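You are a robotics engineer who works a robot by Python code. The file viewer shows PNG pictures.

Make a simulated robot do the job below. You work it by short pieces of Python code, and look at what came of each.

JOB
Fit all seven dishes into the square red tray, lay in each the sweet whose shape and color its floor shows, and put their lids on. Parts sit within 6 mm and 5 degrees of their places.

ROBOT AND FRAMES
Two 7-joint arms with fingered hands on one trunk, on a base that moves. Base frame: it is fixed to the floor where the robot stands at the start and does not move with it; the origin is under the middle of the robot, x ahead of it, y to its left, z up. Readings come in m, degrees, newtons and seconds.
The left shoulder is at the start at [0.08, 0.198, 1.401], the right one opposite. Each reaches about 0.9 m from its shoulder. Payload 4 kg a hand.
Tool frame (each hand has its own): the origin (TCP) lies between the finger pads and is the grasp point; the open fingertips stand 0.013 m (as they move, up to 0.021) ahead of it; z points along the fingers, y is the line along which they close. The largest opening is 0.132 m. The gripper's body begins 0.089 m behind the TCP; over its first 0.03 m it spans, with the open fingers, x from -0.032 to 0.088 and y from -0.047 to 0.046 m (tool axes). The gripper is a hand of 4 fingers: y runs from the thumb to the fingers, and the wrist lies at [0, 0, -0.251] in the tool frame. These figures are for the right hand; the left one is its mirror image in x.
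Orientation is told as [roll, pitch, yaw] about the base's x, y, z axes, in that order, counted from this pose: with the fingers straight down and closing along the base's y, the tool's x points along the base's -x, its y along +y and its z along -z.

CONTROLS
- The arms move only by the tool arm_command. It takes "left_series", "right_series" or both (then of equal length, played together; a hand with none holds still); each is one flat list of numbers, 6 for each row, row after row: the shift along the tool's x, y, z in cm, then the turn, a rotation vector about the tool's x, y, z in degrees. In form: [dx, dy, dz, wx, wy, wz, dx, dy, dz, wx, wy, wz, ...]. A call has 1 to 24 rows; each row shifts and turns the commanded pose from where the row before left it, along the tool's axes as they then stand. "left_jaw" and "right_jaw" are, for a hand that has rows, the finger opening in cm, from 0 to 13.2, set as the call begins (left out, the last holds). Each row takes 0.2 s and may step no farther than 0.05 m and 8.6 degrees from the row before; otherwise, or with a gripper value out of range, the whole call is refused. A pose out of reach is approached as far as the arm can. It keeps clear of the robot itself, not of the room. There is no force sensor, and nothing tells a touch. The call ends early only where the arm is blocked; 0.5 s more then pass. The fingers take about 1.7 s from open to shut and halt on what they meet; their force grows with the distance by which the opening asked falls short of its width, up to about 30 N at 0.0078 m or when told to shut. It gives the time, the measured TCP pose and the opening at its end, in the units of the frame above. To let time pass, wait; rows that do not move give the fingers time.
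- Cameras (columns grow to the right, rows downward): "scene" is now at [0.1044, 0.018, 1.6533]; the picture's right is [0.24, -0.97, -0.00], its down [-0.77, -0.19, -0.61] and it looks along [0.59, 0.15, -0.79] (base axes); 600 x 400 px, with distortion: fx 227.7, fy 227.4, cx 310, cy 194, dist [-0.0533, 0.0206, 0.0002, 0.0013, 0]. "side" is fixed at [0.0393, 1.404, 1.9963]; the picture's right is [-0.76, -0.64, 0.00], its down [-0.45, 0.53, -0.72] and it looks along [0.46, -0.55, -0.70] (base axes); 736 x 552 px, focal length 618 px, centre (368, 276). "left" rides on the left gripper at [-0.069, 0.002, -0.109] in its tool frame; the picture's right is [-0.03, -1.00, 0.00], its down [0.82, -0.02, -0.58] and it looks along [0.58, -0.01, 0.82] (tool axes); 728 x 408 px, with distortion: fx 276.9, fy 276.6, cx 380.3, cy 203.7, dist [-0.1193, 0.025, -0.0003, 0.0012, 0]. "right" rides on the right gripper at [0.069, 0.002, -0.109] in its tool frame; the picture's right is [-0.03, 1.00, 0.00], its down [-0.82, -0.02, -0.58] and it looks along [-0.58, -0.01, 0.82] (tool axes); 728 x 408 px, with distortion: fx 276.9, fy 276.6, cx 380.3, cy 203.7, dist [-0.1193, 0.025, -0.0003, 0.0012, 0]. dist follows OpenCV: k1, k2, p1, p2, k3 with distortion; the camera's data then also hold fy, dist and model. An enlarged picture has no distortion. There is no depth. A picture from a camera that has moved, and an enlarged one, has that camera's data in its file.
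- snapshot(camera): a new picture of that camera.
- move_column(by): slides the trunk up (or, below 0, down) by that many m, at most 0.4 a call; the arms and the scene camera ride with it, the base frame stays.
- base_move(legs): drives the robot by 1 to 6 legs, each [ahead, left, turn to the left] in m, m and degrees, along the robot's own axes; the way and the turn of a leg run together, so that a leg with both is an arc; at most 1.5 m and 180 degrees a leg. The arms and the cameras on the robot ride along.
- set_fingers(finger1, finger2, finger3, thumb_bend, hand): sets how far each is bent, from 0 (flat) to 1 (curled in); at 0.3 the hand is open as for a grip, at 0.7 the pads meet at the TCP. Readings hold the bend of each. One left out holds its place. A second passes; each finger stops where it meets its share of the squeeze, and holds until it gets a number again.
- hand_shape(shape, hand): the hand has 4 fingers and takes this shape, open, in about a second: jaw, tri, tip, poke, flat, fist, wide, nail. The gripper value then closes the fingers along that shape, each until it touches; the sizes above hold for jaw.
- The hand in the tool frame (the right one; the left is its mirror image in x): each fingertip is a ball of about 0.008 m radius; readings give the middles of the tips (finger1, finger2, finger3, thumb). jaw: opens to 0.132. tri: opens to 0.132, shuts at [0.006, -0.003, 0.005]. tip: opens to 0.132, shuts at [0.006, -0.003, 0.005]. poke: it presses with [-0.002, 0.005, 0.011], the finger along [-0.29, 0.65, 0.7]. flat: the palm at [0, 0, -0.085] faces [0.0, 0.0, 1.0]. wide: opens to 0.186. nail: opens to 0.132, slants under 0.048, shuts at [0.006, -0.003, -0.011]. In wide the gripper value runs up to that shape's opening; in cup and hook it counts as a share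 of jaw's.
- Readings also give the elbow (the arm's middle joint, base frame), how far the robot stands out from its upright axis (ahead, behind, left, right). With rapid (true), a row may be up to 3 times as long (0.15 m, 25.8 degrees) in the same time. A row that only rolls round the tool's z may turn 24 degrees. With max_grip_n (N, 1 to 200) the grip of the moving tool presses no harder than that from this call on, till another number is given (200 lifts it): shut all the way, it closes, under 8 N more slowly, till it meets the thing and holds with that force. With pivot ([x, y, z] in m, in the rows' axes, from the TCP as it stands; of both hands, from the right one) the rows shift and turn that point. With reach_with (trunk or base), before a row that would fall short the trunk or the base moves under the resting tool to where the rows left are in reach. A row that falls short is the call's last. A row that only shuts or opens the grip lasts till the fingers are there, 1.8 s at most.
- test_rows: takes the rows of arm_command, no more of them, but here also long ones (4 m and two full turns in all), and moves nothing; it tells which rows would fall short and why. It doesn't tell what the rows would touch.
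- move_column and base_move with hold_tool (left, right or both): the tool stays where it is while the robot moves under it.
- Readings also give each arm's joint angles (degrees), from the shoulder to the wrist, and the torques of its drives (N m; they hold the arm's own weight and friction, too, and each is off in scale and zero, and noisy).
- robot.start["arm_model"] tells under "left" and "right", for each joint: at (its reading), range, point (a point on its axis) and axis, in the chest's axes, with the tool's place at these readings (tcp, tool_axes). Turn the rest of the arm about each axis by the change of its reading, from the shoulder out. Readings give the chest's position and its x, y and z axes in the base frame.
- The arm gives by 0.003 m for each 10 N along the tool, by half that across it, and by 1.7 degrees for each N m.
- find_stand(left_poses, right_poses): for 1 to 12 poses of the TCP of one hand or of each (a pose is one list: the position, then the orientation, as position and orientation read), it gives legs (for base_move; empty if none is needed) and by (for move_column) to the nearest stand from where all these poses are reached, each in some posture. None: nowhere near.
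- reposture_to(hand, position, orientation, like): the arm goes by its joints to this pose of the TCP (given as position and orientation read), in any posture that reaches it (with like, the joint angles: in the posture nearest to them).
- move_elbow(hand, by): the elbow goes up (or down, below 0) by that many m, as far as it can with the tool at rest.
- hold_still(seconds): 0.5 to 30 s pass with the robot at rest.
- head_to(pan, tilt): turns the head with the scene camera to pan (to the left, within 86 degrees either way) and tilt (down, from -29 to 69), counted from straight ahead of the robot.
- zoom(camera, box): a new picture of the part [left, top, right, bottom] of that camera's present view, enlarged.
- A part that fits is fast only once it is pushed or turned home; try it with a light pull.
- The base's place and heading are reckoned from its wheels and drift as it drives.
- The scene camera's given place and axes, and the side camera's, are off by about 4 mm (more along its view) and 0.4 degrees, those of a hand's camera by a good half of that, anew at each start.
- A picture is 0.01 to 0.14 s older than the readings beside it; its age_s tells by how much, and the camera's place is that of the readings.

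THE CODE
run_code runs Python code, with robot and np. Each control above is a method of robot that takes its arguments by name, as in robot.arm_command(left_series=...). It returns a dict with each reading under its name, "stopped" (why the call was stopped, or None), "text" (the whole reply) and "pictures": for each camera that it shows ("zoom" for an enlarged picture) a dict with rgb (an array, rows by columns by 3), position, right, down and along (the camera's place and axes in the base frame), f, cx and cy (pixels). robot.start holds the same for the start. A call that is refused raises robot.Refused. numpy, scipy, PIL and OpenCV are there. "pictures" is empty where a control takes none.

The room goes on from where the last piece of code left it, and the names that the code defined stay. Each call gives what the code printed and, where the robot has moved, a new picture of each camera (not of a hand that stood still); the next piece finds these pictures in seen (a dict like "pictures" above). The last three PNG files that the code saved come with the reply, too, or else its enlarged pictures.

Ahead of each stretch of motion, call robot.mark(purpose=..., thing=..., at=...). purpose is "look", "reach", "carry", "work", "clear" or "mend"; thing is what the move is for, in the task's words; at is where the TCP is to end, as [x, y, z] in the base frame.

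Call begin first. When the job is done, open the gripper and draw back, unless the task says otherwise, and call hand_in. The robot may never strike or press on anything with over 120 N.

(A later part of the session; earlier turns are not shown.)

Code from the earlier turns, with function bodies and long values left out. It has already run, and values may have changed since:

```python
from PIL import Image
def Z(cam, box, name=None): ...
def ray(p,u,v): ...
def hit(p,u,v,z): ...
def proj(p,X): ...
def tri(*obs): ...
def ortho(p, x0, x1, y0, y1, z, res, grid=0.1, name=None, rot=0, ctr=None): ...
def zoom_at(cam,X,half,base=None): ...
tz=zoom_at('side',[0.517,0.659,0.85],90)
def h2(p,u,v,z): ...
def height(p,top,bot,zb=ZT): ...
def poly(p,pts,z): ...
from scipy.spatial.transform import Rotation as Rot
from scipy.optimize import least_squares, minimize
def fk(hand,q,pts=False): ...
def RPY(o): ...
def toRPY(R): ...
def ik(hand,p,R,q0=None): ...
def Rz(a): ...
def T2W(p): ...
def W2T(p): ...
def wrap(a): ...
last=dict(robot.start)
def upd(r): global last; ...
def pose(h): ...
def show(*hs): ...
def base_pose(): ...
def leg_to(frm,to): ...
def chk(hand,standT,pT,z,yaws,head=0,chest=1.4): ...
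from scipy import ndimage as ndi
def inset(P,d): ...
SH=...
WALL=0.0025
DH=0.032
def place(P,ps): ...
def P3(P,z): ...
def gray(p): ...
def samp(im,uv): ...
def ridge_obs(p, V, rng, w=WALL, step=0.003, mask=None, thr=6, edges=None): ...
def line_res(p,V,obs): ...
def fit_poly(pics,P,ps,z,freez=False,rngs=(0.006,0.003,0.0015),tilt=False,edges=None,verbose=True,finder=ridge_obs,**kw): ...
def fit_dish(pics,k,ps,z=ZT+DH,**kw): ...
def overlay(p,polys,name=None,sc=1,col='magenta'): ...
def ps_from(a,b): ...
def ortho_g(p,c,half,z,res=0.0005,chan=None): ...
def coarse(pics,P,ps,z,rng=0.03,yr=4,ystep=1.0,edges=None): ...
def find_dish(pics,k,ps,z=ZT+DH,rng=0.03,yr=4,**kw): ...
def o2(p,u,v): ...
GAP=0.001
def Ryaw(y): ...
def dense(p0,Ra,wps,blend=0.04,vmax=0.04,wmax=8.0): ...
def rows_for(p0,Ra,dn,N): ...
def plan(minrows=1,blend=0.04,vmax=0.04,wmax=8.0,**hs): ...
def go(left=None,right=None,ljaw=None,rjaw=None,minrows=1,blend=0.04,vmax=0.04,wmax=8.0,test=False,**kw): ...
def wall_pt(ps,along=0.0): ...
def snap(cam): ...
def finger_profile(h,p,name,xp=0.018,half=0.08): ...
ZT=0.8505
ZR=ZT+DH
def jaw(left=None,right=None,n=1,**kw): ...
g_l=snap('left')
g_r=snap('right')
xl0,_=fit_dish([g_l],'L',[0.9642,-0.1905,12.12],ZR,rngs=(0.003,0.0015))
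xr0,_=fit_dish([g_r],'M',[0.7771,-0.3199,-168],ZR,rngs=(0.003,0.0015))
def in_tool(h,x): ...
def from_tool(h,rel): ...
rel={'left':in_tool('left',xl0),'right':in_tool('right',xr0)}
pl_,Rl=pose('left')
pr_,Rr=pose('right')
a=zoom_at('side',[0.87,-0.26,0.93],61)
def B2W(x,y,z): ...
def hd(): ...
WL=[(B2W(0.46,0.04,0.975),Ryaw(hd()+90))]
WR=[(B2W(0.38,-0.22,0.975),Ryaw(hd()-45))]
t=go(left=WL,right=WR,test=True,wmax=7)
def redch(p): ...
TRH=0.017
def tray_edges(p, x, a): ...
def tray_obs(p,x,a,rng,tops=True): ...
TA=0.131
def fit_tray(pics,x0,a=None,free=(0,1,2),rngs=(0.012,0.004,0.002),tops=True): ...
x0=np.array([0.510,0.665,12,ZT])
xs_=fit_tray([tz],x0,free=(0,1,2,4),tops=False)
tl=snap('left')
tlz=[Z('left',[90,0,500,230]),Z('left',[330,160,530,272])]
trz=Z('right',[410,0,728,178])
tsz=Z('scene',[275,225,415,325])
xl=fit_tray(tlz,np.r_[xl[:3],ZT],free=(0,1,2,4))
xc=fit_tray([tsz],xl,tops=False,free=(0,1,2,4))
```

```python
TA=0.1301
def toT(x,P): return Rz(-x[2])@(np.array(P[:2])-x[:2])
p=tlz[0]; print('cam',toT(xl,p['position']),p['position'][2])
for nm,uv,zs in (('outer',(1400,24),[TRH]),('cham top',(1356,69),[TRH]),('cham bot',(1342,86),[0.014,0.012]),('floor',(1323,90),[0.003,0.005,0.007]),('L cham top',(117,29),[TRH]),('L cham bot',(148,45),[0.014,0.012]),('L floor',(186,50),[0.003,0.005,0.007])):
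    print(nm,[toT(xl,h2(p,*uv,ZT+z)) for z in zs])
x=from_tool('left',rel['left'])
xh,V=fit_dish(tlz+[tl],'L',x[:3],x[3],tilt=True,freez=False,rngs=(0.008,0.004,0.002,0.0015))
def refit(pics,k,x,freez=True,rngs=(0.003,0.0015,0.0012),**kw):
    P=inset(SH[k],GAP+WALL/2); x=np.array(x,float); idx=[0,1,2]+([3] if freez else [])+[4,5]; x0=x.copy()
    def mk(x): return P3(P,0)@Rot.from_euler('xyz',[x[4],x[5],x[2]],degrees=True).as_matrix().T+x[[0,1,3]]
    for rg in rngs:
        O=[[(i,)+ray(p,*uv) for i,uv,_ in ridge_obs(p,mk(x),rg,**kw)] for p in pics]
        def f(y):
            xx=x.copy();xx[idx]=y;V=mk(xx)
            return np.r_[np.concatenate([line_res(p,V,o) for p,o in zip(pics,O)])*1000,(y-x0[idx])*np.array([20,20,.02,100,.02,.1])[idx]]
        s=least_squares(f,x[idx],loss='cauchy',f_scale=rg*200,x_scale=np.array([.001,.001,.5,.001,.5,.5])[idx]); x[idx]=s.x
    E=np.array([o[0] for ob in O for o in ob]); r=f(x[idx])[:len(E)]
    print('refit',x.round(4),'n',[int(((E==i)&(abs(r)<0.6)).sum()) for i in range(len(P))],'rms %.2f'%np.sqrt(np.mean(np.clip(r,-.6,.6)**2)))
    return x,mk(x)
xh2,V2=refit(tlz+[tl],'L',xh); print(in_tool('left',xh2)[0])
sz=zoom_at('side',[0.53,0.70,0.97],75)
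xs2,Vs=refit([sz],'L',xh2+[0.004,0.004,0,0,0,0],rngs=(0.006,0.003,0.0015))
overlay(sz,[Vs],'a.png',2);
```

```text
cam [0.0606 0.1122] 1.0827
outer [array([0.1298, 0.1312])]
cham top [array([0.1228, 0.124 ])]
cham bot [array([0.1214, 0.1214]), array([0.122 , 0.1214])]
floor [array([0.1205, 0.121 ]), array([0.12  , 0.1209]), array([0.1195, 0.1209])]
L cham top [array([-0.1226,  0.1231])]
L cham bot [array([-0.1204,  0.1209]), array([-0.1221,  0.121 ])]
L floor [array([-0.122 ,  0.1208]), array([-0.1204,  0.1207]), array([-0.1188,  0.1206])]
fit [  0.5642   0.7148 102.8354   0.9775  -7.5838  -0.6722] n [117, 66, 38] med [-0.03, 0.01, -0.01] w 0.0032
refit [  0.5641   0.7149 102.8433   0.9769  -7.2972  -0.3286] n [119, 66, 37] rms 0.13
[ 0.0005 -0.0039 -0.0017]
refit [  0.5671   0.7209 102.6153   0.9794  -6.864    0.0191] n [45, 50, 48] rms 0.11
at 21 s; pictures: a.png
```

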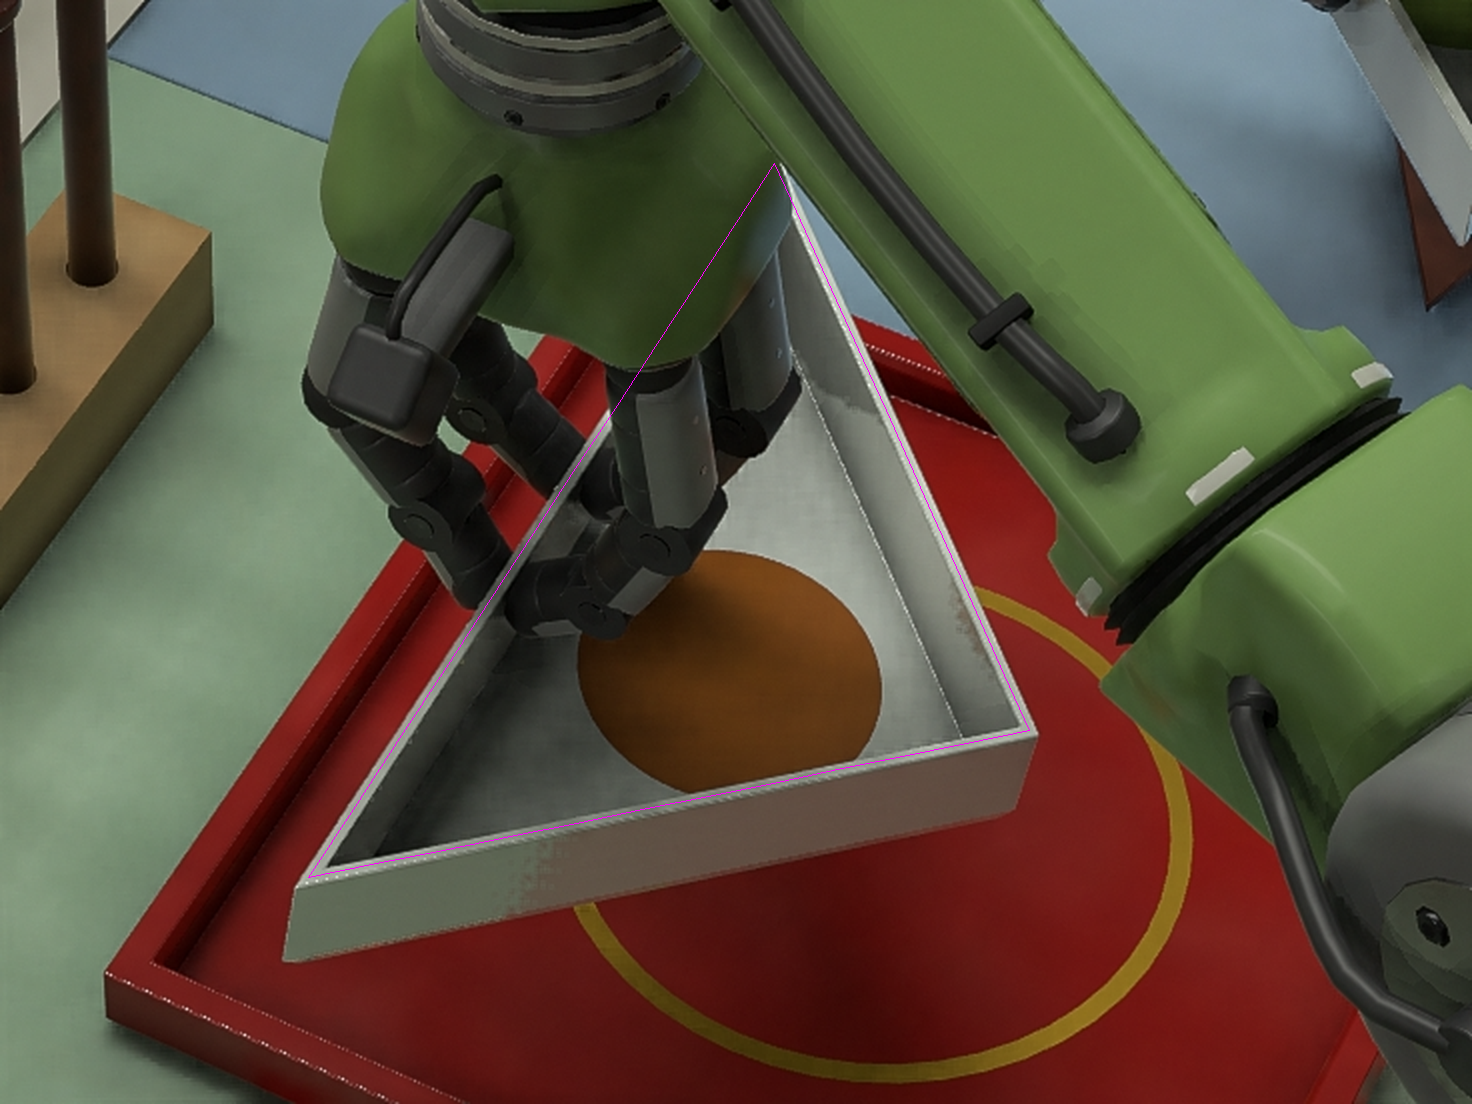

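```python
FL=0.005; ZS=ZT+FL+DH
# slots in the tray frame (x ahead, y left): kind, origin, yaw
SLOT={'Lfar':('L',(0.12,0,90)),'Lleft':('L',(0,0.12,180)),'M':('M',(-0.06,-0.06,135)),'Sb':('S',(-0.12,0.06,-90)),
      'Si':('S',(0,-0.06,0)),'Q':('Q',(-0.03,-0.03,45)),'P':('P',(0.06,-0.12,0))}
for n,(k,ps) in SLOT.items(): print(n,place(SH[k],ps).round(3).tolist())
def slot_pose(n,xt,z,d=(0,0,0)):
    k,ps=SLOT[n]; c=xt[:2]+Rz(xt[2])@(np.array(ps[:2])+d[:2]); return np.array([c[0],c[1],xt[2]+ps[2]+d[2],z,0,0])
def tool_for(x,rl):
    Ro=Rot.from_euler('xyz',[x[4],x[5],x[2]],degrees=True).as_matrix(); R=Ro@rl[1].T
    return x[[0,1,3]]-R@rl[0],R
xh2[4]=-7.1; xh2[5]=-0.2
rel['left']=in_tool('left',xh2)
xt=np.array([0.5096,0.6602,12.28,ZT])
W=[tool_for(slot_pose('Lfar',xt,0.935),rel['left']),tool_for(slot_pose('Lfar',xt,ZS+0.02),rel['left'])]
print(W[1][0],toRPY(W[1][1]))
t=go(left=W,test=True,vmax=0.025)
if 'every row' in t['text']:
    robot.mark(purpose='carry',thing='large triangle dish',at=list(W[1][0]-[0,0,0.02]))
    r=go(left=W,vmax=0.025)
```

```text
Lfar [[0.12, -0.12], [0.12, 0.12], [0.0, 0.0]]
Lleft [[0.12, 0.12], [-0.12, 0.12], [-0.0, 0.0]]
M [[0.0, -0.12], [-0.12, 0.0], [-0.12, -0.12]]
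Sb [[-0.12, 0.12], [-0.12, 0.0], [-0.06, 0.06]]
Si [[-0.06, -0.06], [0.06, -0.06], [0.0, 0.0]]
Q [[-0.06, -0.06], [0.0, 0.0], [-0.06, 0.06], [-0.12, 0.0]]
P [[0.0, -0.12], [0.12, -0.12], [0.06, -0.06], [-0.06, -0.06]]
[0.6227 0.6854 0.9063] [  6.9996   0.3154 102.1749]
6 rows; every row is in reach
left fingertips at the last pose, as now bent (base frame): [[0.613, 0.701, 0.903], [0.62, 0.665, 0.903], [0.633, 0.668, 0.901], [0.626, 0.703, 0.901]]
left 6 rows; at [0.6232 0.6845 0.9055] [7.2, 0.1, 102.1] err mm [ 0.5 -0.9 -0.8] deg [ 0.17  0.24 -0.08] gap 0.0009 q [-23, 18, 30, 48, 137, 129, -23]
at 23 s; pictures: scene, left, side
```

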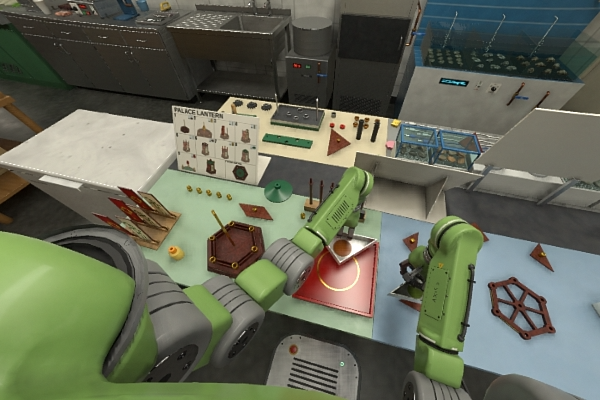

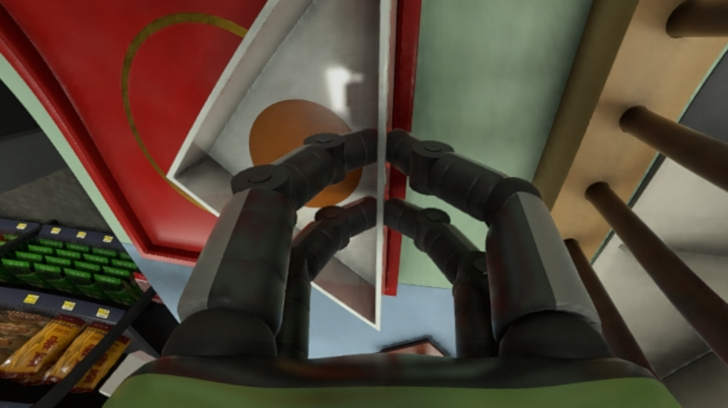

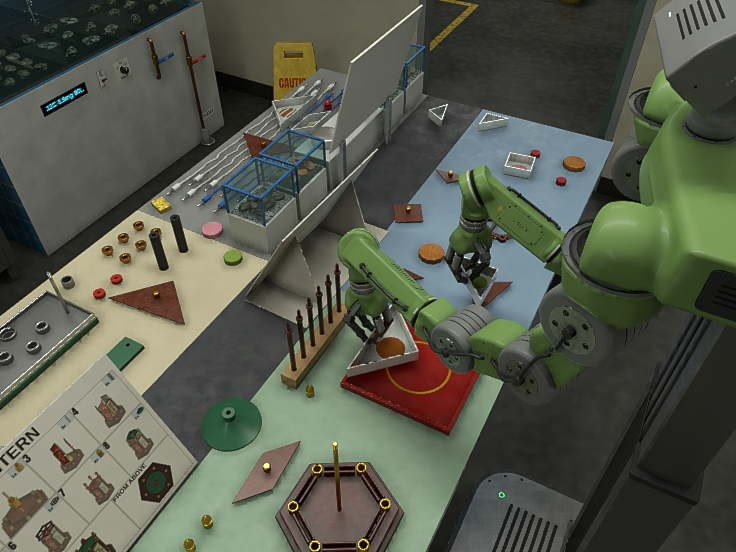

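```python
def inT(p,xt):
    q=dict(p); R=np.eye(3); R[:2,:2]=Rz(-xt[2])
    q['position']=R@(np.array(p['position'])-[xt[0],xt[1],xt[3]-ZT])
    for k in ('right','down','along'): q[k]=R@np.array(p[k])
    return q
def Tpose(x,xt):
    y=np.array(x,float); y[:2]=toT(xt,x); y[2]=x[2]-xt[2]; y[3]=x[3]-(xt[3]-ZT); return y
xside=fit_tray([tz],xs_,free=(0,1,2),tops=True,rngs=(0.003,0.002))
pl=snap('left'); pls=[pl,Z('left',[300,180,500,340]),Z('left',[150,0,500,196])]
xtl=fit_tray(pls,xt,rngs=(0.004,0.002))
snap('scene'); psz=zoom_at('scene',[0.53,0.665,0.88],55); xtc=fit_tray([psz],xc,rngs=(0.004,0.002))
sz=zoom_at('side',[0.56,0.68,0.89],65)
xe=from_tool('left',rel['left']); print('exp',Tpose(xe,xt).round(4))
for nm,pp in (('left',[inT(p,xtl) for p in pls]),('side',[inT(sz,xside)]),('scene',[inT(psz,xtc)])):
    print(nm,end=' '); refit(pp,'L',Tpose(xe,xt),freez=False)
allp=[inT(p,xtl) for p in pls]+[inT(sz,xside),inT(psz,xtc)]
xT,V=refit(allp,'L',Tpose(xe,xt))
overlay(allp[3],[V],'a.png',2); overlay(allp[4],[V],'b.png',2);
```

```text
tray [ 0.5132  0.6641 11.9428  0.8505  0.1301] n [60, 60, 0, 0] med [-0.0, 0.03, None, None]
tray [ 0.5102  0.6591 12.3856  0.8505  0.1301] n [2, 0, 0, 41] med [0.0, None, None, 0.01]
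tray [ 0.5114  0.6488 12.1479  0.8505  0.1301] n [32, 0, 0, 0] med [-0.0, None, -2.1, None]
exp [ 0.1203 -0.001  89.924   0.9067  0.2    -0.2158]
left refit [ 0.1211  0.001  90.3906  0.9067  0.9214  1.2177] n [126, 66, 50] rms 0.16
side refit [ 0.1216 -0.0011 90.1     0.9067  0.2146  0.6537] n [39, 50, 37] rms 0.16
scene refit [ 0.1229  0.0006 89.988   0.9067 -0.682   0.9592] n [32, 24, 29] rms 0.16
refit [ 0.1214  0.0008 90.3905  0.9085  0.0089  0.4343] n [193, 140, 82] rms 0.27
at 23 s; pictures: a.png, b.png
```

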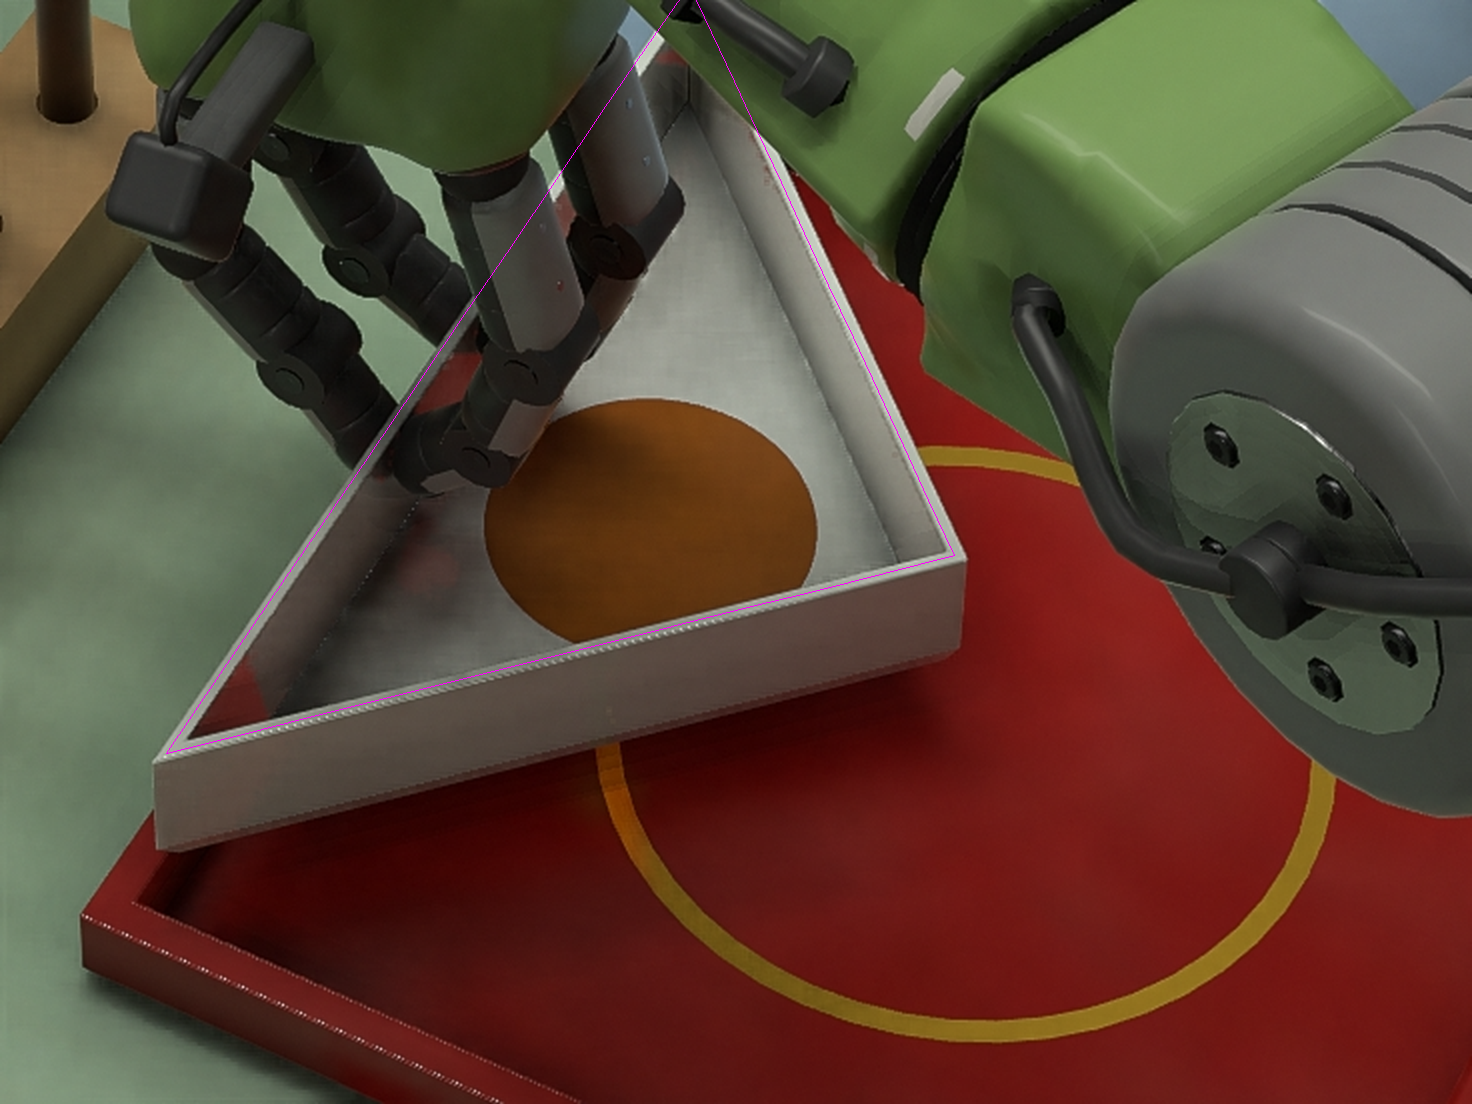

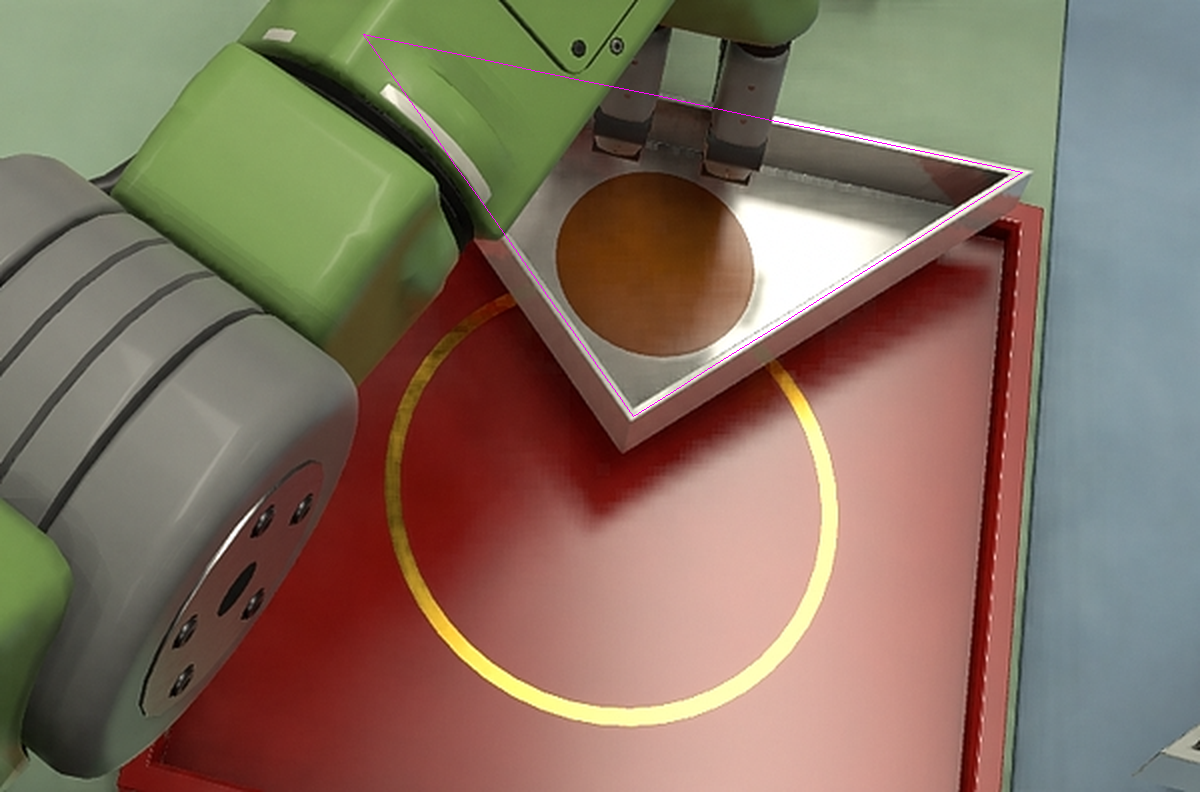

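```python
def shiftT(h,d,dyaw=0,xt_=None):
    p,R=pose(h); a=(xt if xt_ is None else xt_)[2]
    return p+np.r_[Rz(a)@np.array(d[:2]),d[2]],Rot.from_euler('z',dyaw,degrees=True).as_matrix()@R
q0=np.array(last['left_joint torques'])
r=go(left=[shiftT('left',(-0.0011,-0.0004,-0.006),-0.2),shiftT('left',(-0.0011,-0.0004,-0.0208),-0.2)],vmax=0.008)
print(np.array(last['left_joint torques'])-q0)
sz=zoom_at('side',[0.56,0.68,0.89],65); snap('scene'); psz=zoom_at('scene',[0.53,0.665,0.88],55)
xT,V=refit([inT(sz,xside),inT(psz,xtc)],'L',[0.12,0,90,ZS,0,0]); refit([inT(sz,xside)],'L',[0.12,0,90,ZS,0,0],freez=False)
overlay(inT(sz,xside),[V],'a.png',1);
```

```text
left 4 rows; at [0.6232 0.6841 0.8878] [7.1, 0.1, 102.1] err mm [1.  0.2 3.1] deg [ 0.02 -0.1   0.2 ] gap 0.0009 q [-23, 19, 27, 47, 140, 124, -20]
[ 0.13 -2.6  -1.85 -1.66 -0.17 -0.08 -0.12]
refit [ 0.1195  0.0003 90.3993  0.8912 -0.0877  0.4176] n [74, 73, 62] rms 0.23
refit [ 0.1205 -0.0022 90.0795  0.8875  0.2007  0.5086] n [46, 50, 38] rms 0.18
at 24 s; pictures: scene, left, side, a.png
```

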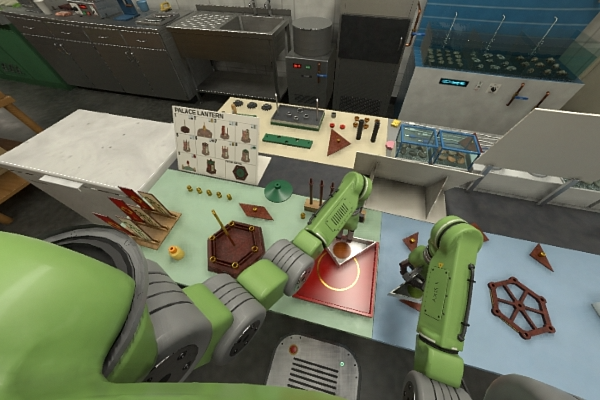

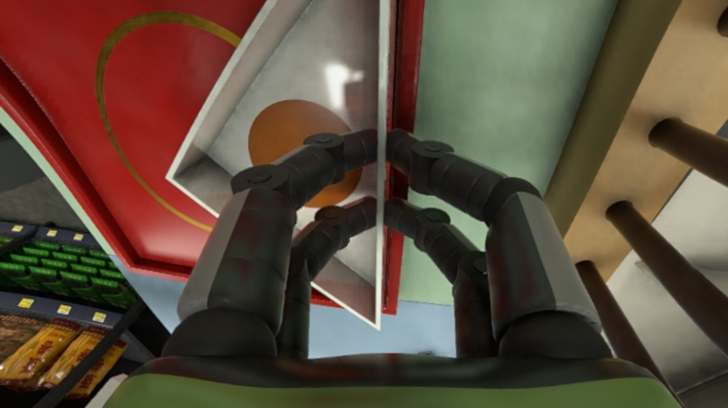

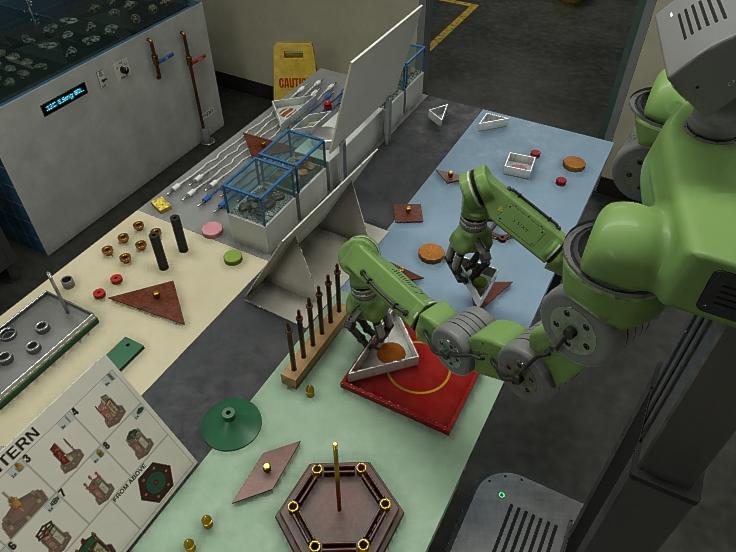

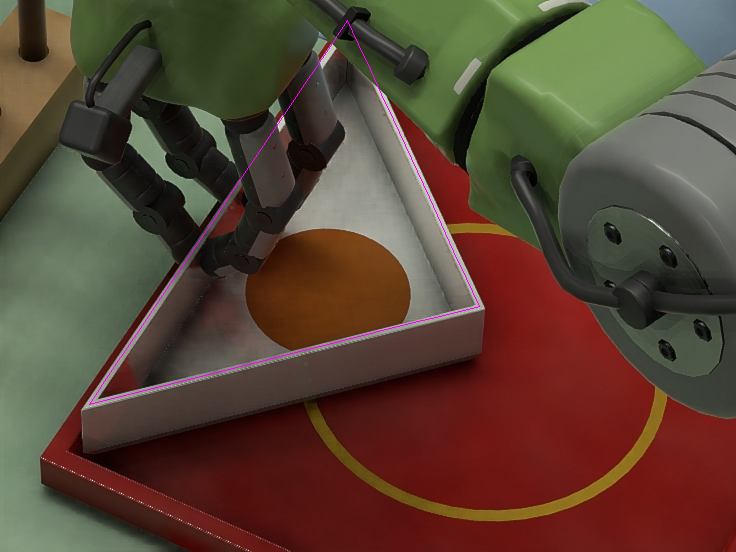

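```python
robot.mark(purpose='clear',thing='large triangle dish',at=list(B2W(0.42,0.24,0.99)))
pl_,Rl=pose('left')
up=Rl.T@np.array([0,0,0.003])*100
r=upd(robot.arm_command(left_series=[*map(float,up),0,0,0]+[0.]*12,left_jaw=1.8)); print(last['left_position'],last['left_finger_gap'])
sz=zoom_at('side',[0.56,0.68,0.89],65); snap('scene'); psz=zoom_at('scene',[0.53,0.665,0.88],55)
xT,V=refit([inT(sz,xside),inT(psz,xtc)],'L',[0.12,0,90,ZS+0.002,0,0])
x=from_tool('right',rel['right']); xm,V=refit([snap('right')],'M',x,freez=False); print(x.round(4)); 
```

```text
[0.6232, 0.6841, 0.8879] 0.0192
refit [ 0.1192  0.0004 90.3945  0.8913 -0.4748  0.3854] n [74, 74, 61] rms 0.23
refit [  0.5321   0.4527 146.7561   0.9792  -0.9439   0.7358] n [28, 7, 16] rms 0.16
[  0.5313   0.4518 147.0623   0.9792   0.0004  -0.1   ]
at 25 s; pictures: scene, left, side, 088_zoom.png, 090_zoom.png
```

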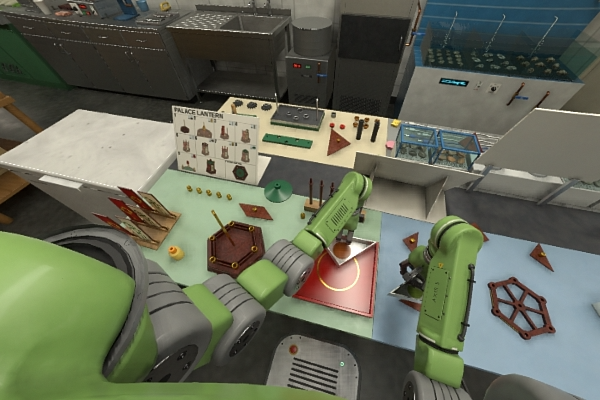

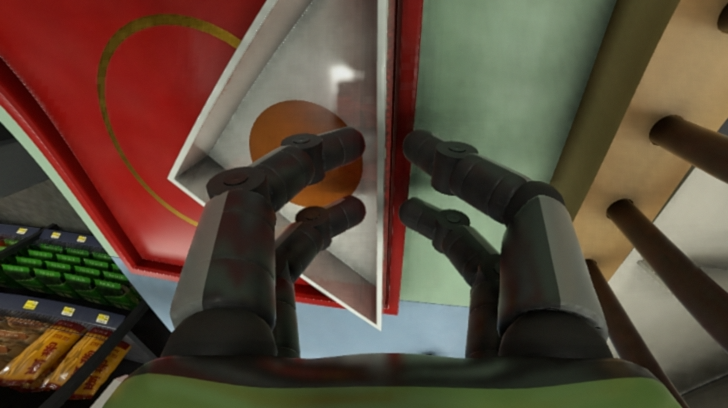

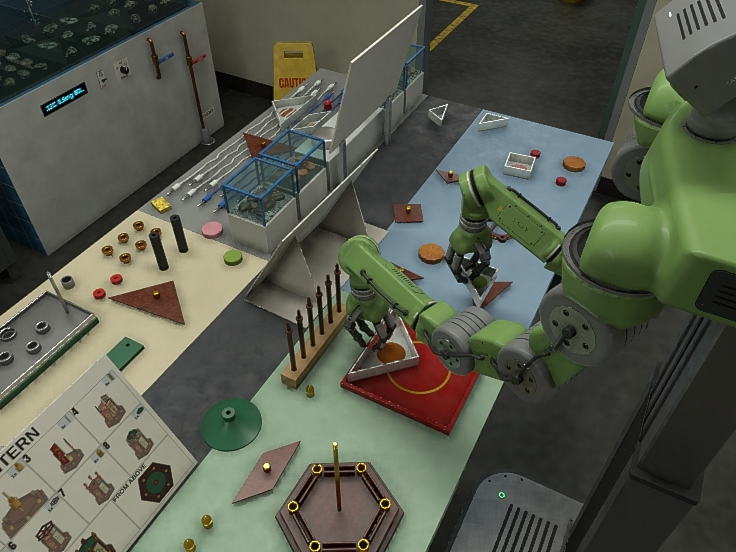

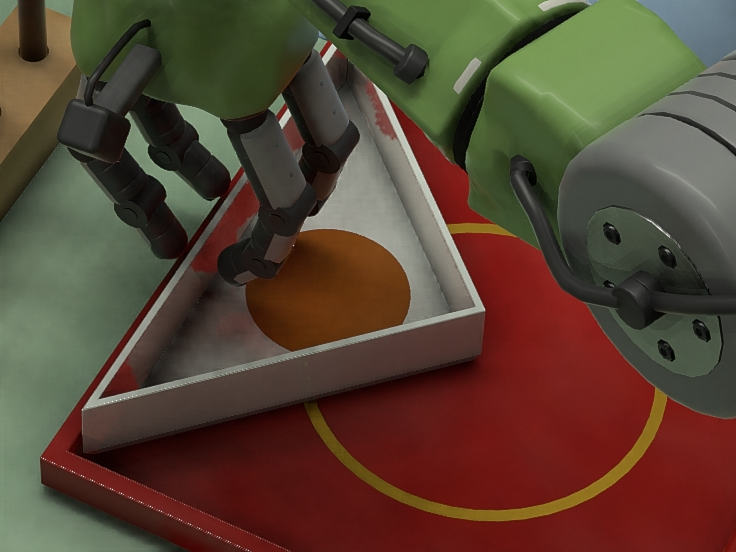

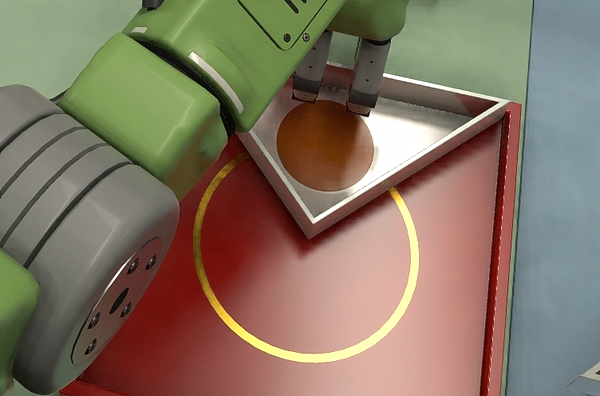

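```python
ZS=0.8895
xm=from_tool('right',rel['right']); xm[:3]=[0.5319,0.4528,146.8]; xm[4:]=[-0.9,0.3]; rel['right']=in_tool('right',xm)
xtr=np.array([0.5085,0.6612,12.4,ZT])
pl_,Rl=pose('left')
WL=[(pl_+[-0.002,0,0.05],Rl,0.03),(B2W(0.38,0.24,0.99),Ryaw(hd()+97))]
WR=[tool_for(slot_pose('M',xtr,0.95),rel['right']),tool_for(slot_pose('M',xtr,ZS+0.018),rel['right'])+(0.02,)]
t=go(left=WL,right=WR,test=True)
if 'every row' in t['text']:
    robot.mark(purpose='carry',thing='medium triangle dish',at=list(WR[1][0]-[0,0,0.018]))
    r=go(left=WL,right=WR)
```

```text
11 rows; every row is in reach
left fingertips at the last pose, as now bent (base frame): [[0.418, 0.903, 0.985], [0.43, 0.87, 0.985], [0.461, 0.881, 0.986], [0.449, 0.915, 0.985]]
right fingertips at the last pose, as now bent (base frame): [[0.458, 0.595, 0.9], [0.488, 0.576, 0.9], [0.481, 0.565, 0.9], [0.451, 0.585, 0.9]]
left 11 rows; at [0.4405 0.8922 0.9903] [0.1, 0.1, 109.6] err mm [-0.4 -0.2  0.3] deg [-0.13  0.06  0.13] gap 0.0164 q [8, -39, 70, 83, 116, 152, -65]
right 11 rows; at [0.4693 0.5793 0.9036] [-1.1, 0.2, -32.1] err mm [-0.3  0.5 -0.9] deg [0.05 0.08 0.  ] gap 0.0002 q [-25, -28, 42, 94, 127, 138, 107]
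at 29 s; pictures: scene, right, left, side
```

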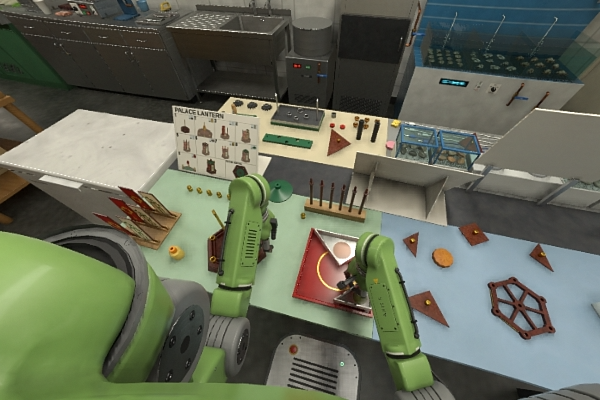

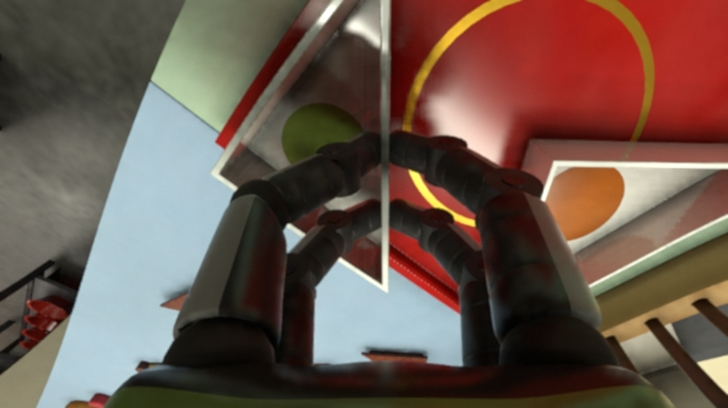

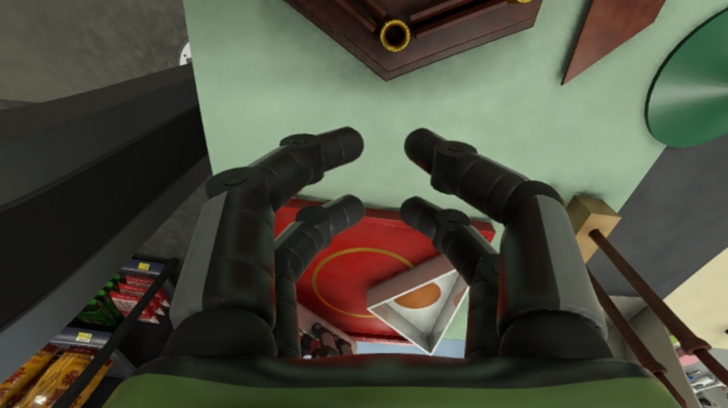

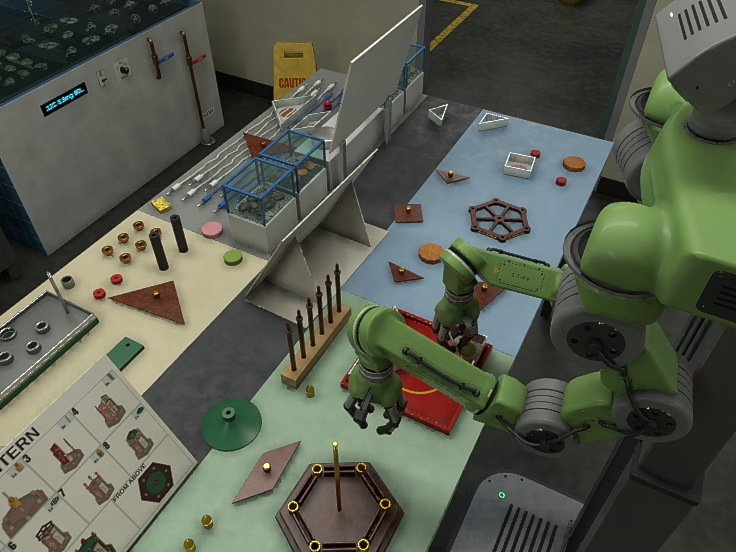

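```python
def tray_obs(p,x,a,rng,tops=True):
    rc=redch(p);G=p['_G'];H,W=rc.shape;out=[]
    for i,(A,B,n) in enumerate(tray_edges(p,x,a)):
        if tops and A[2]<x[3]+0.005: continue
        for s in np.linspace(0.04,0.96,60):
            c=A+(B-A)*s;o=np.arange(-rng-0.002,rng+0.002,0.0001); X=c+o[:,None]*n; Dv=c-p['position']
            if Dv@p['along']/np.linalg.norm(Dv)<0.5: continue
            uv=proj(p,X)
            if uv[:,0].min()<1 or uv[:,0].max()>W-2 or uv[:,1].min()<1 or uv[:,1].max()>H-2: continue
            I=samp(rc,uv);g=samp(G,uv);d=-ndi.gaussian_filter1d(g,3,order=1)
            ok=(I[40:]>10)&(I[:-40]<-2.5)&(g[:-40]>70); dd=np.where(ok,d[20:-20],0); j=int(np.argmax(dd))
            if dd[j]>0.6 and 0<j<len(dd)-1 and ok[j-1] and ok[j+1]: out.append((i,)+ray(p,*uv[j+20]))
    return out
def yel(p):
    if '_y' not in p: a=p['rgb'].astype(float); p['_y']=ndi.gaussian_filter(a[...,1]-a[...,2],0.7)
    return p['_y']
def ring_obs(p,c,r,z,rng=0.004):
    y=yel(p);H,W=y.shape;out=[]
    for a in np.radians(np.arange(0,360,3)):
        n=np.array([np.cos(a),np.sin(a),0]); o=np.arange(-rng-0.005,rng+0.005,0.0001); X=np.r_[c[:2],z]+(r+o)[:,None]*n
        Dv=X[0]-p['position']
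        if Dv@p['along']/np.linalg.norm(Dv)<0.5: continue
        uv=proj(p,X)
        if uv[:,0].min()<1 or uv[:,0].max()>W-2 or uv[:,1].min()<1 or uv[:,1].max()>H-2: continue
        I=samp(y,uv); m=I.max()
        if m<30 or max(I[0],I[-1])>0.3*m: continue
        w=np.where(I>0.5*m)[0]
        if 30<len(w)<65 and w[-1]-w[0]+1==len(w): out.append(ray(p,*proj(p,np.r_[c[:2],z]+(r+o[w].mean())*n)[0]))
    return out
def ring_res(obs,c,r,z): return np.array([np.linalg.norm((o+d*(z-o[2])/d[2])[:2]-c[:2])-r for o,d in obs])
for z in (0.004,0.006,0.008):
    q=inT(tz,xside); ob=ring_obs(q,np.zeros(2),0.072,ZT+z,0.006); s=least_squares(lambda v:ring_res(ob,v,v[2],ZT+z)*1000,[0,0,0.072],loss='cauchy',f_scale=0.5); print(z,len(ob),s.x)
```

```text
0.004 120 [-0.0006 -0.0003  0.0726]
0.006 120 [-0.0011  0.0011  0.0725]
0.008 120 [-0.0016  0.0026  0.0724]
at 29 s; pictures: none, as the robot has not moved
```

```python
RR=0.0725; ZF=0.0047; ZS=0.890
PLACED={}
def rim3(k,ps,z): return P3(place(inset(SH[k],GAP+WALL/2),ps),z)
def register(pics,x0,free=(0,1,2,3),rngs=(0.005,0.002,0.0015),placed=None,edges=True,verbose=True):
    x=np.array(x0[:4],float);x00=x.copy();idx=list(free); placed=PLACED if placed is None else placed
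    def dishV(x,n):
        k,ps=placed[n]; V=rim3(k,ps,ZS+x[3]-ZT); V[:,:2]=place(V[:,:2],x); return V
    for rg in rngs:
        OE=[tray_obs(p,x,TA,rg) if edges else [] for p in pics]; OR=[ring_obs(p,x,RR,x[3]+ZF,rg) for p in pics]
        OD={n:[(i,)+ray(p,*uv) for p in pics for i,uv,w in ridge_obs(p,dishV(x,n),min(rg,0.002),step=0.004) if 0.002<w<0.0042] for n in placed}
        def parts(xx):
            re=[]
            for p,ob in zip(pics,OE):
                E=tray_edges(p,xx,TA)
                for i,o,d in ob:
                    A,B,_=E[i];m=np.cross(B-A,d);re.append((A-o)@m/np.linalg.norm(m))
            return [np.array(re),ring_res(sum(OR,[]),xx,RR,xx[3]+ZF)]+[line_res(None,dishV(xx,n),OD[n]) for n in placed]
        def f(y):
            xx=x.copy();xx[idx]=y; return np.r_[np.concatenate(parts(xx))*1000,(y-x00[idx])*np.array([20,20,.05,100])[idx]]
        s=least_squares(f,x[idx],loss='cauchy',f_scale=rg*200,x_scale=np.array([.001,.001,.5,.001])[idx]);x[idx]=s.x
    if verbose: print('reg',x.round(4),{nm:(int((abs(r)<6e-4).sum()),len(r)) for nm,r in zip(['edge','ring']+list(placed),parts(x))})
    return x
xside=register([tz],xside,free=(0,1,2))
sz=zoom_at('side',[0.52,0.66,0.89],85)
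xT,V=refit([inT(sz,xside)],'L',[0.12,0,90,ZS,0,0],freez=False)
def hand_pics(h):
    p=snap(h); return [Z(h,b) for b in ([0,0,400,224],[328,0,728,224],[164,140,564,364])]
pr=hand_pics('right'); xtr=register(pr,xtr)
xL,_=refit([inT(p,xtr) for p in pr],'L',[0.12,0,90,ZS,0,0],freez=False)
xe=from_tool('right',rel['right']); print('exp',Tpose(xe,xtr).round(4))
xM,V=refit([inT(p,xtr) for p in pr],'M',Tpose(xe,xtr),freez=False)
xM2,V2=refit([inT(p,xtr) for p in pr]+[inT(sz,xside)],'M',Tpose(xe,xtr))
overlay(inT(sz,xside),[V2],'a.png',2);
```

```text
reg [ 0.5127  0.6641 11.9406  0.8505] {'edge': (120, 120), 'ring': (120, 120)}
refit [ 0.12    0.0009 89.8135  0.89   -2.6893  1.0607] n [15, 2, 3] rms 0.29
reg [ 0.5063  0.6599 12.0872  0.8529] {'edge': (31, 31), 'ring': (67, 71)}
refit [ 0.1185 -0.0014 90.3388  0.89    0.5645 -0.1011] n [1, 30, 13] rms 0.17
exp [ -0.0574  -0.0589 135.3144   0.9042   0.0035  -0.0921]
refit [ -0.0581  -0.059  134.8784   0.9042   0.5518   0.9564] n [93, 24, 20] rms 0.15
refit [ -0.0581  -0.059  134.8728   0.9056  -0.6822   0.2836] n [111, 42, 27] rms 0.24
at 29 s; pictures: a.png
```

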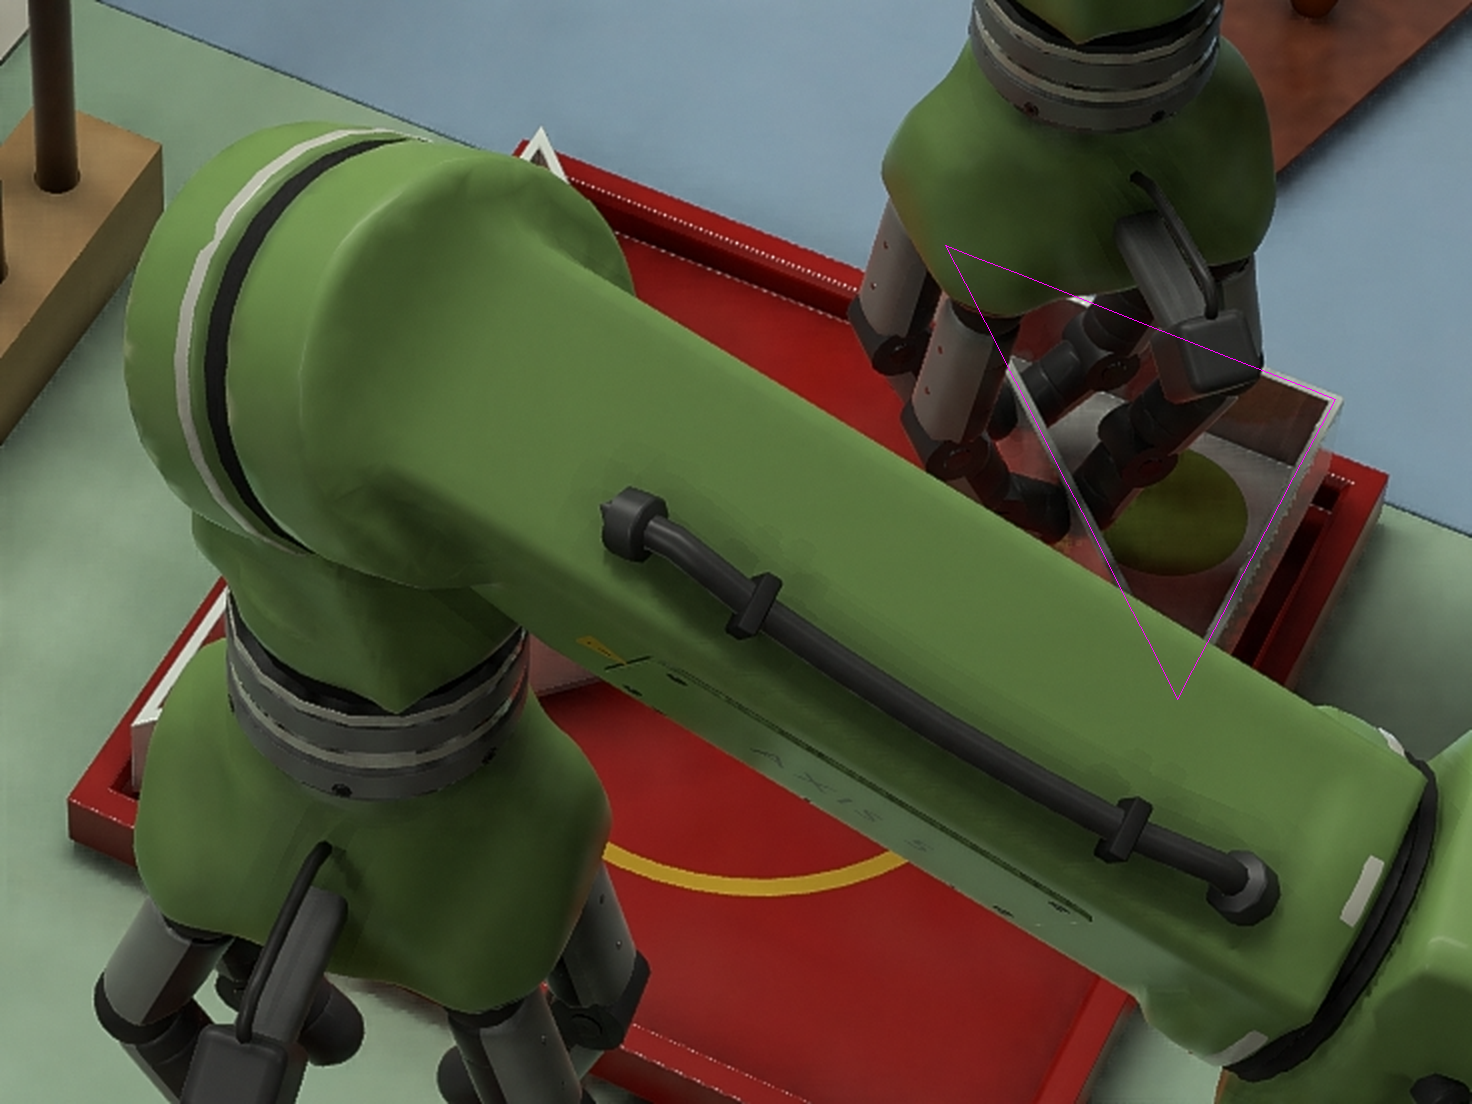

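```python
q0=np.array(last['right_joint torques'])
r=go(right=[shiftT('right',(-0.0016,-0.0008,-0.005),0.1),shiftT('right',(-0.0016,-0.0008,-0.0165),0.1)],vmax=0.008)
print(np.array(last['right_joint torques'])-q0)
pr=hand_pics('right'); xtr=register(pr,xtr); sz=zoom_at('side',[0.52,0.66,0.89],85)
xe=from_tool('right',rel['right'])
xM2,V2=refit([inT(p,xtr) for p in pr]+[inT(sz,xside)],'M',Tpose(xe,xtr))
Image.fromarray(zoom_at('side',[0.45,0.56,0.89],61)['rgb']).save('a.png')
```

```text
right 4 rows; at [0.4678 0.5783 0.8872] [-1.1, 0.2, -32.1] err mm [-0.1  0.1  0.1] deg [-0.  -0.  -0.1] gap 0.0002 q [-25, -27, 38, 94, 130, 134, 110]
[ 0.2   0.43 -0.88 -0.35 -0.03 -0.06  0.05]
reg [ 0.5068  0.6601 11.9918  0.8535] {'edge': (28, 28), 'ring': (55, 58)}
refit [ -0.06    -0.0606 134.881    0.8885  -0.143    0.4325] n [110, 40, 26] rms 0.24
at 30 s; pictures: scene, right, side, a.png
```

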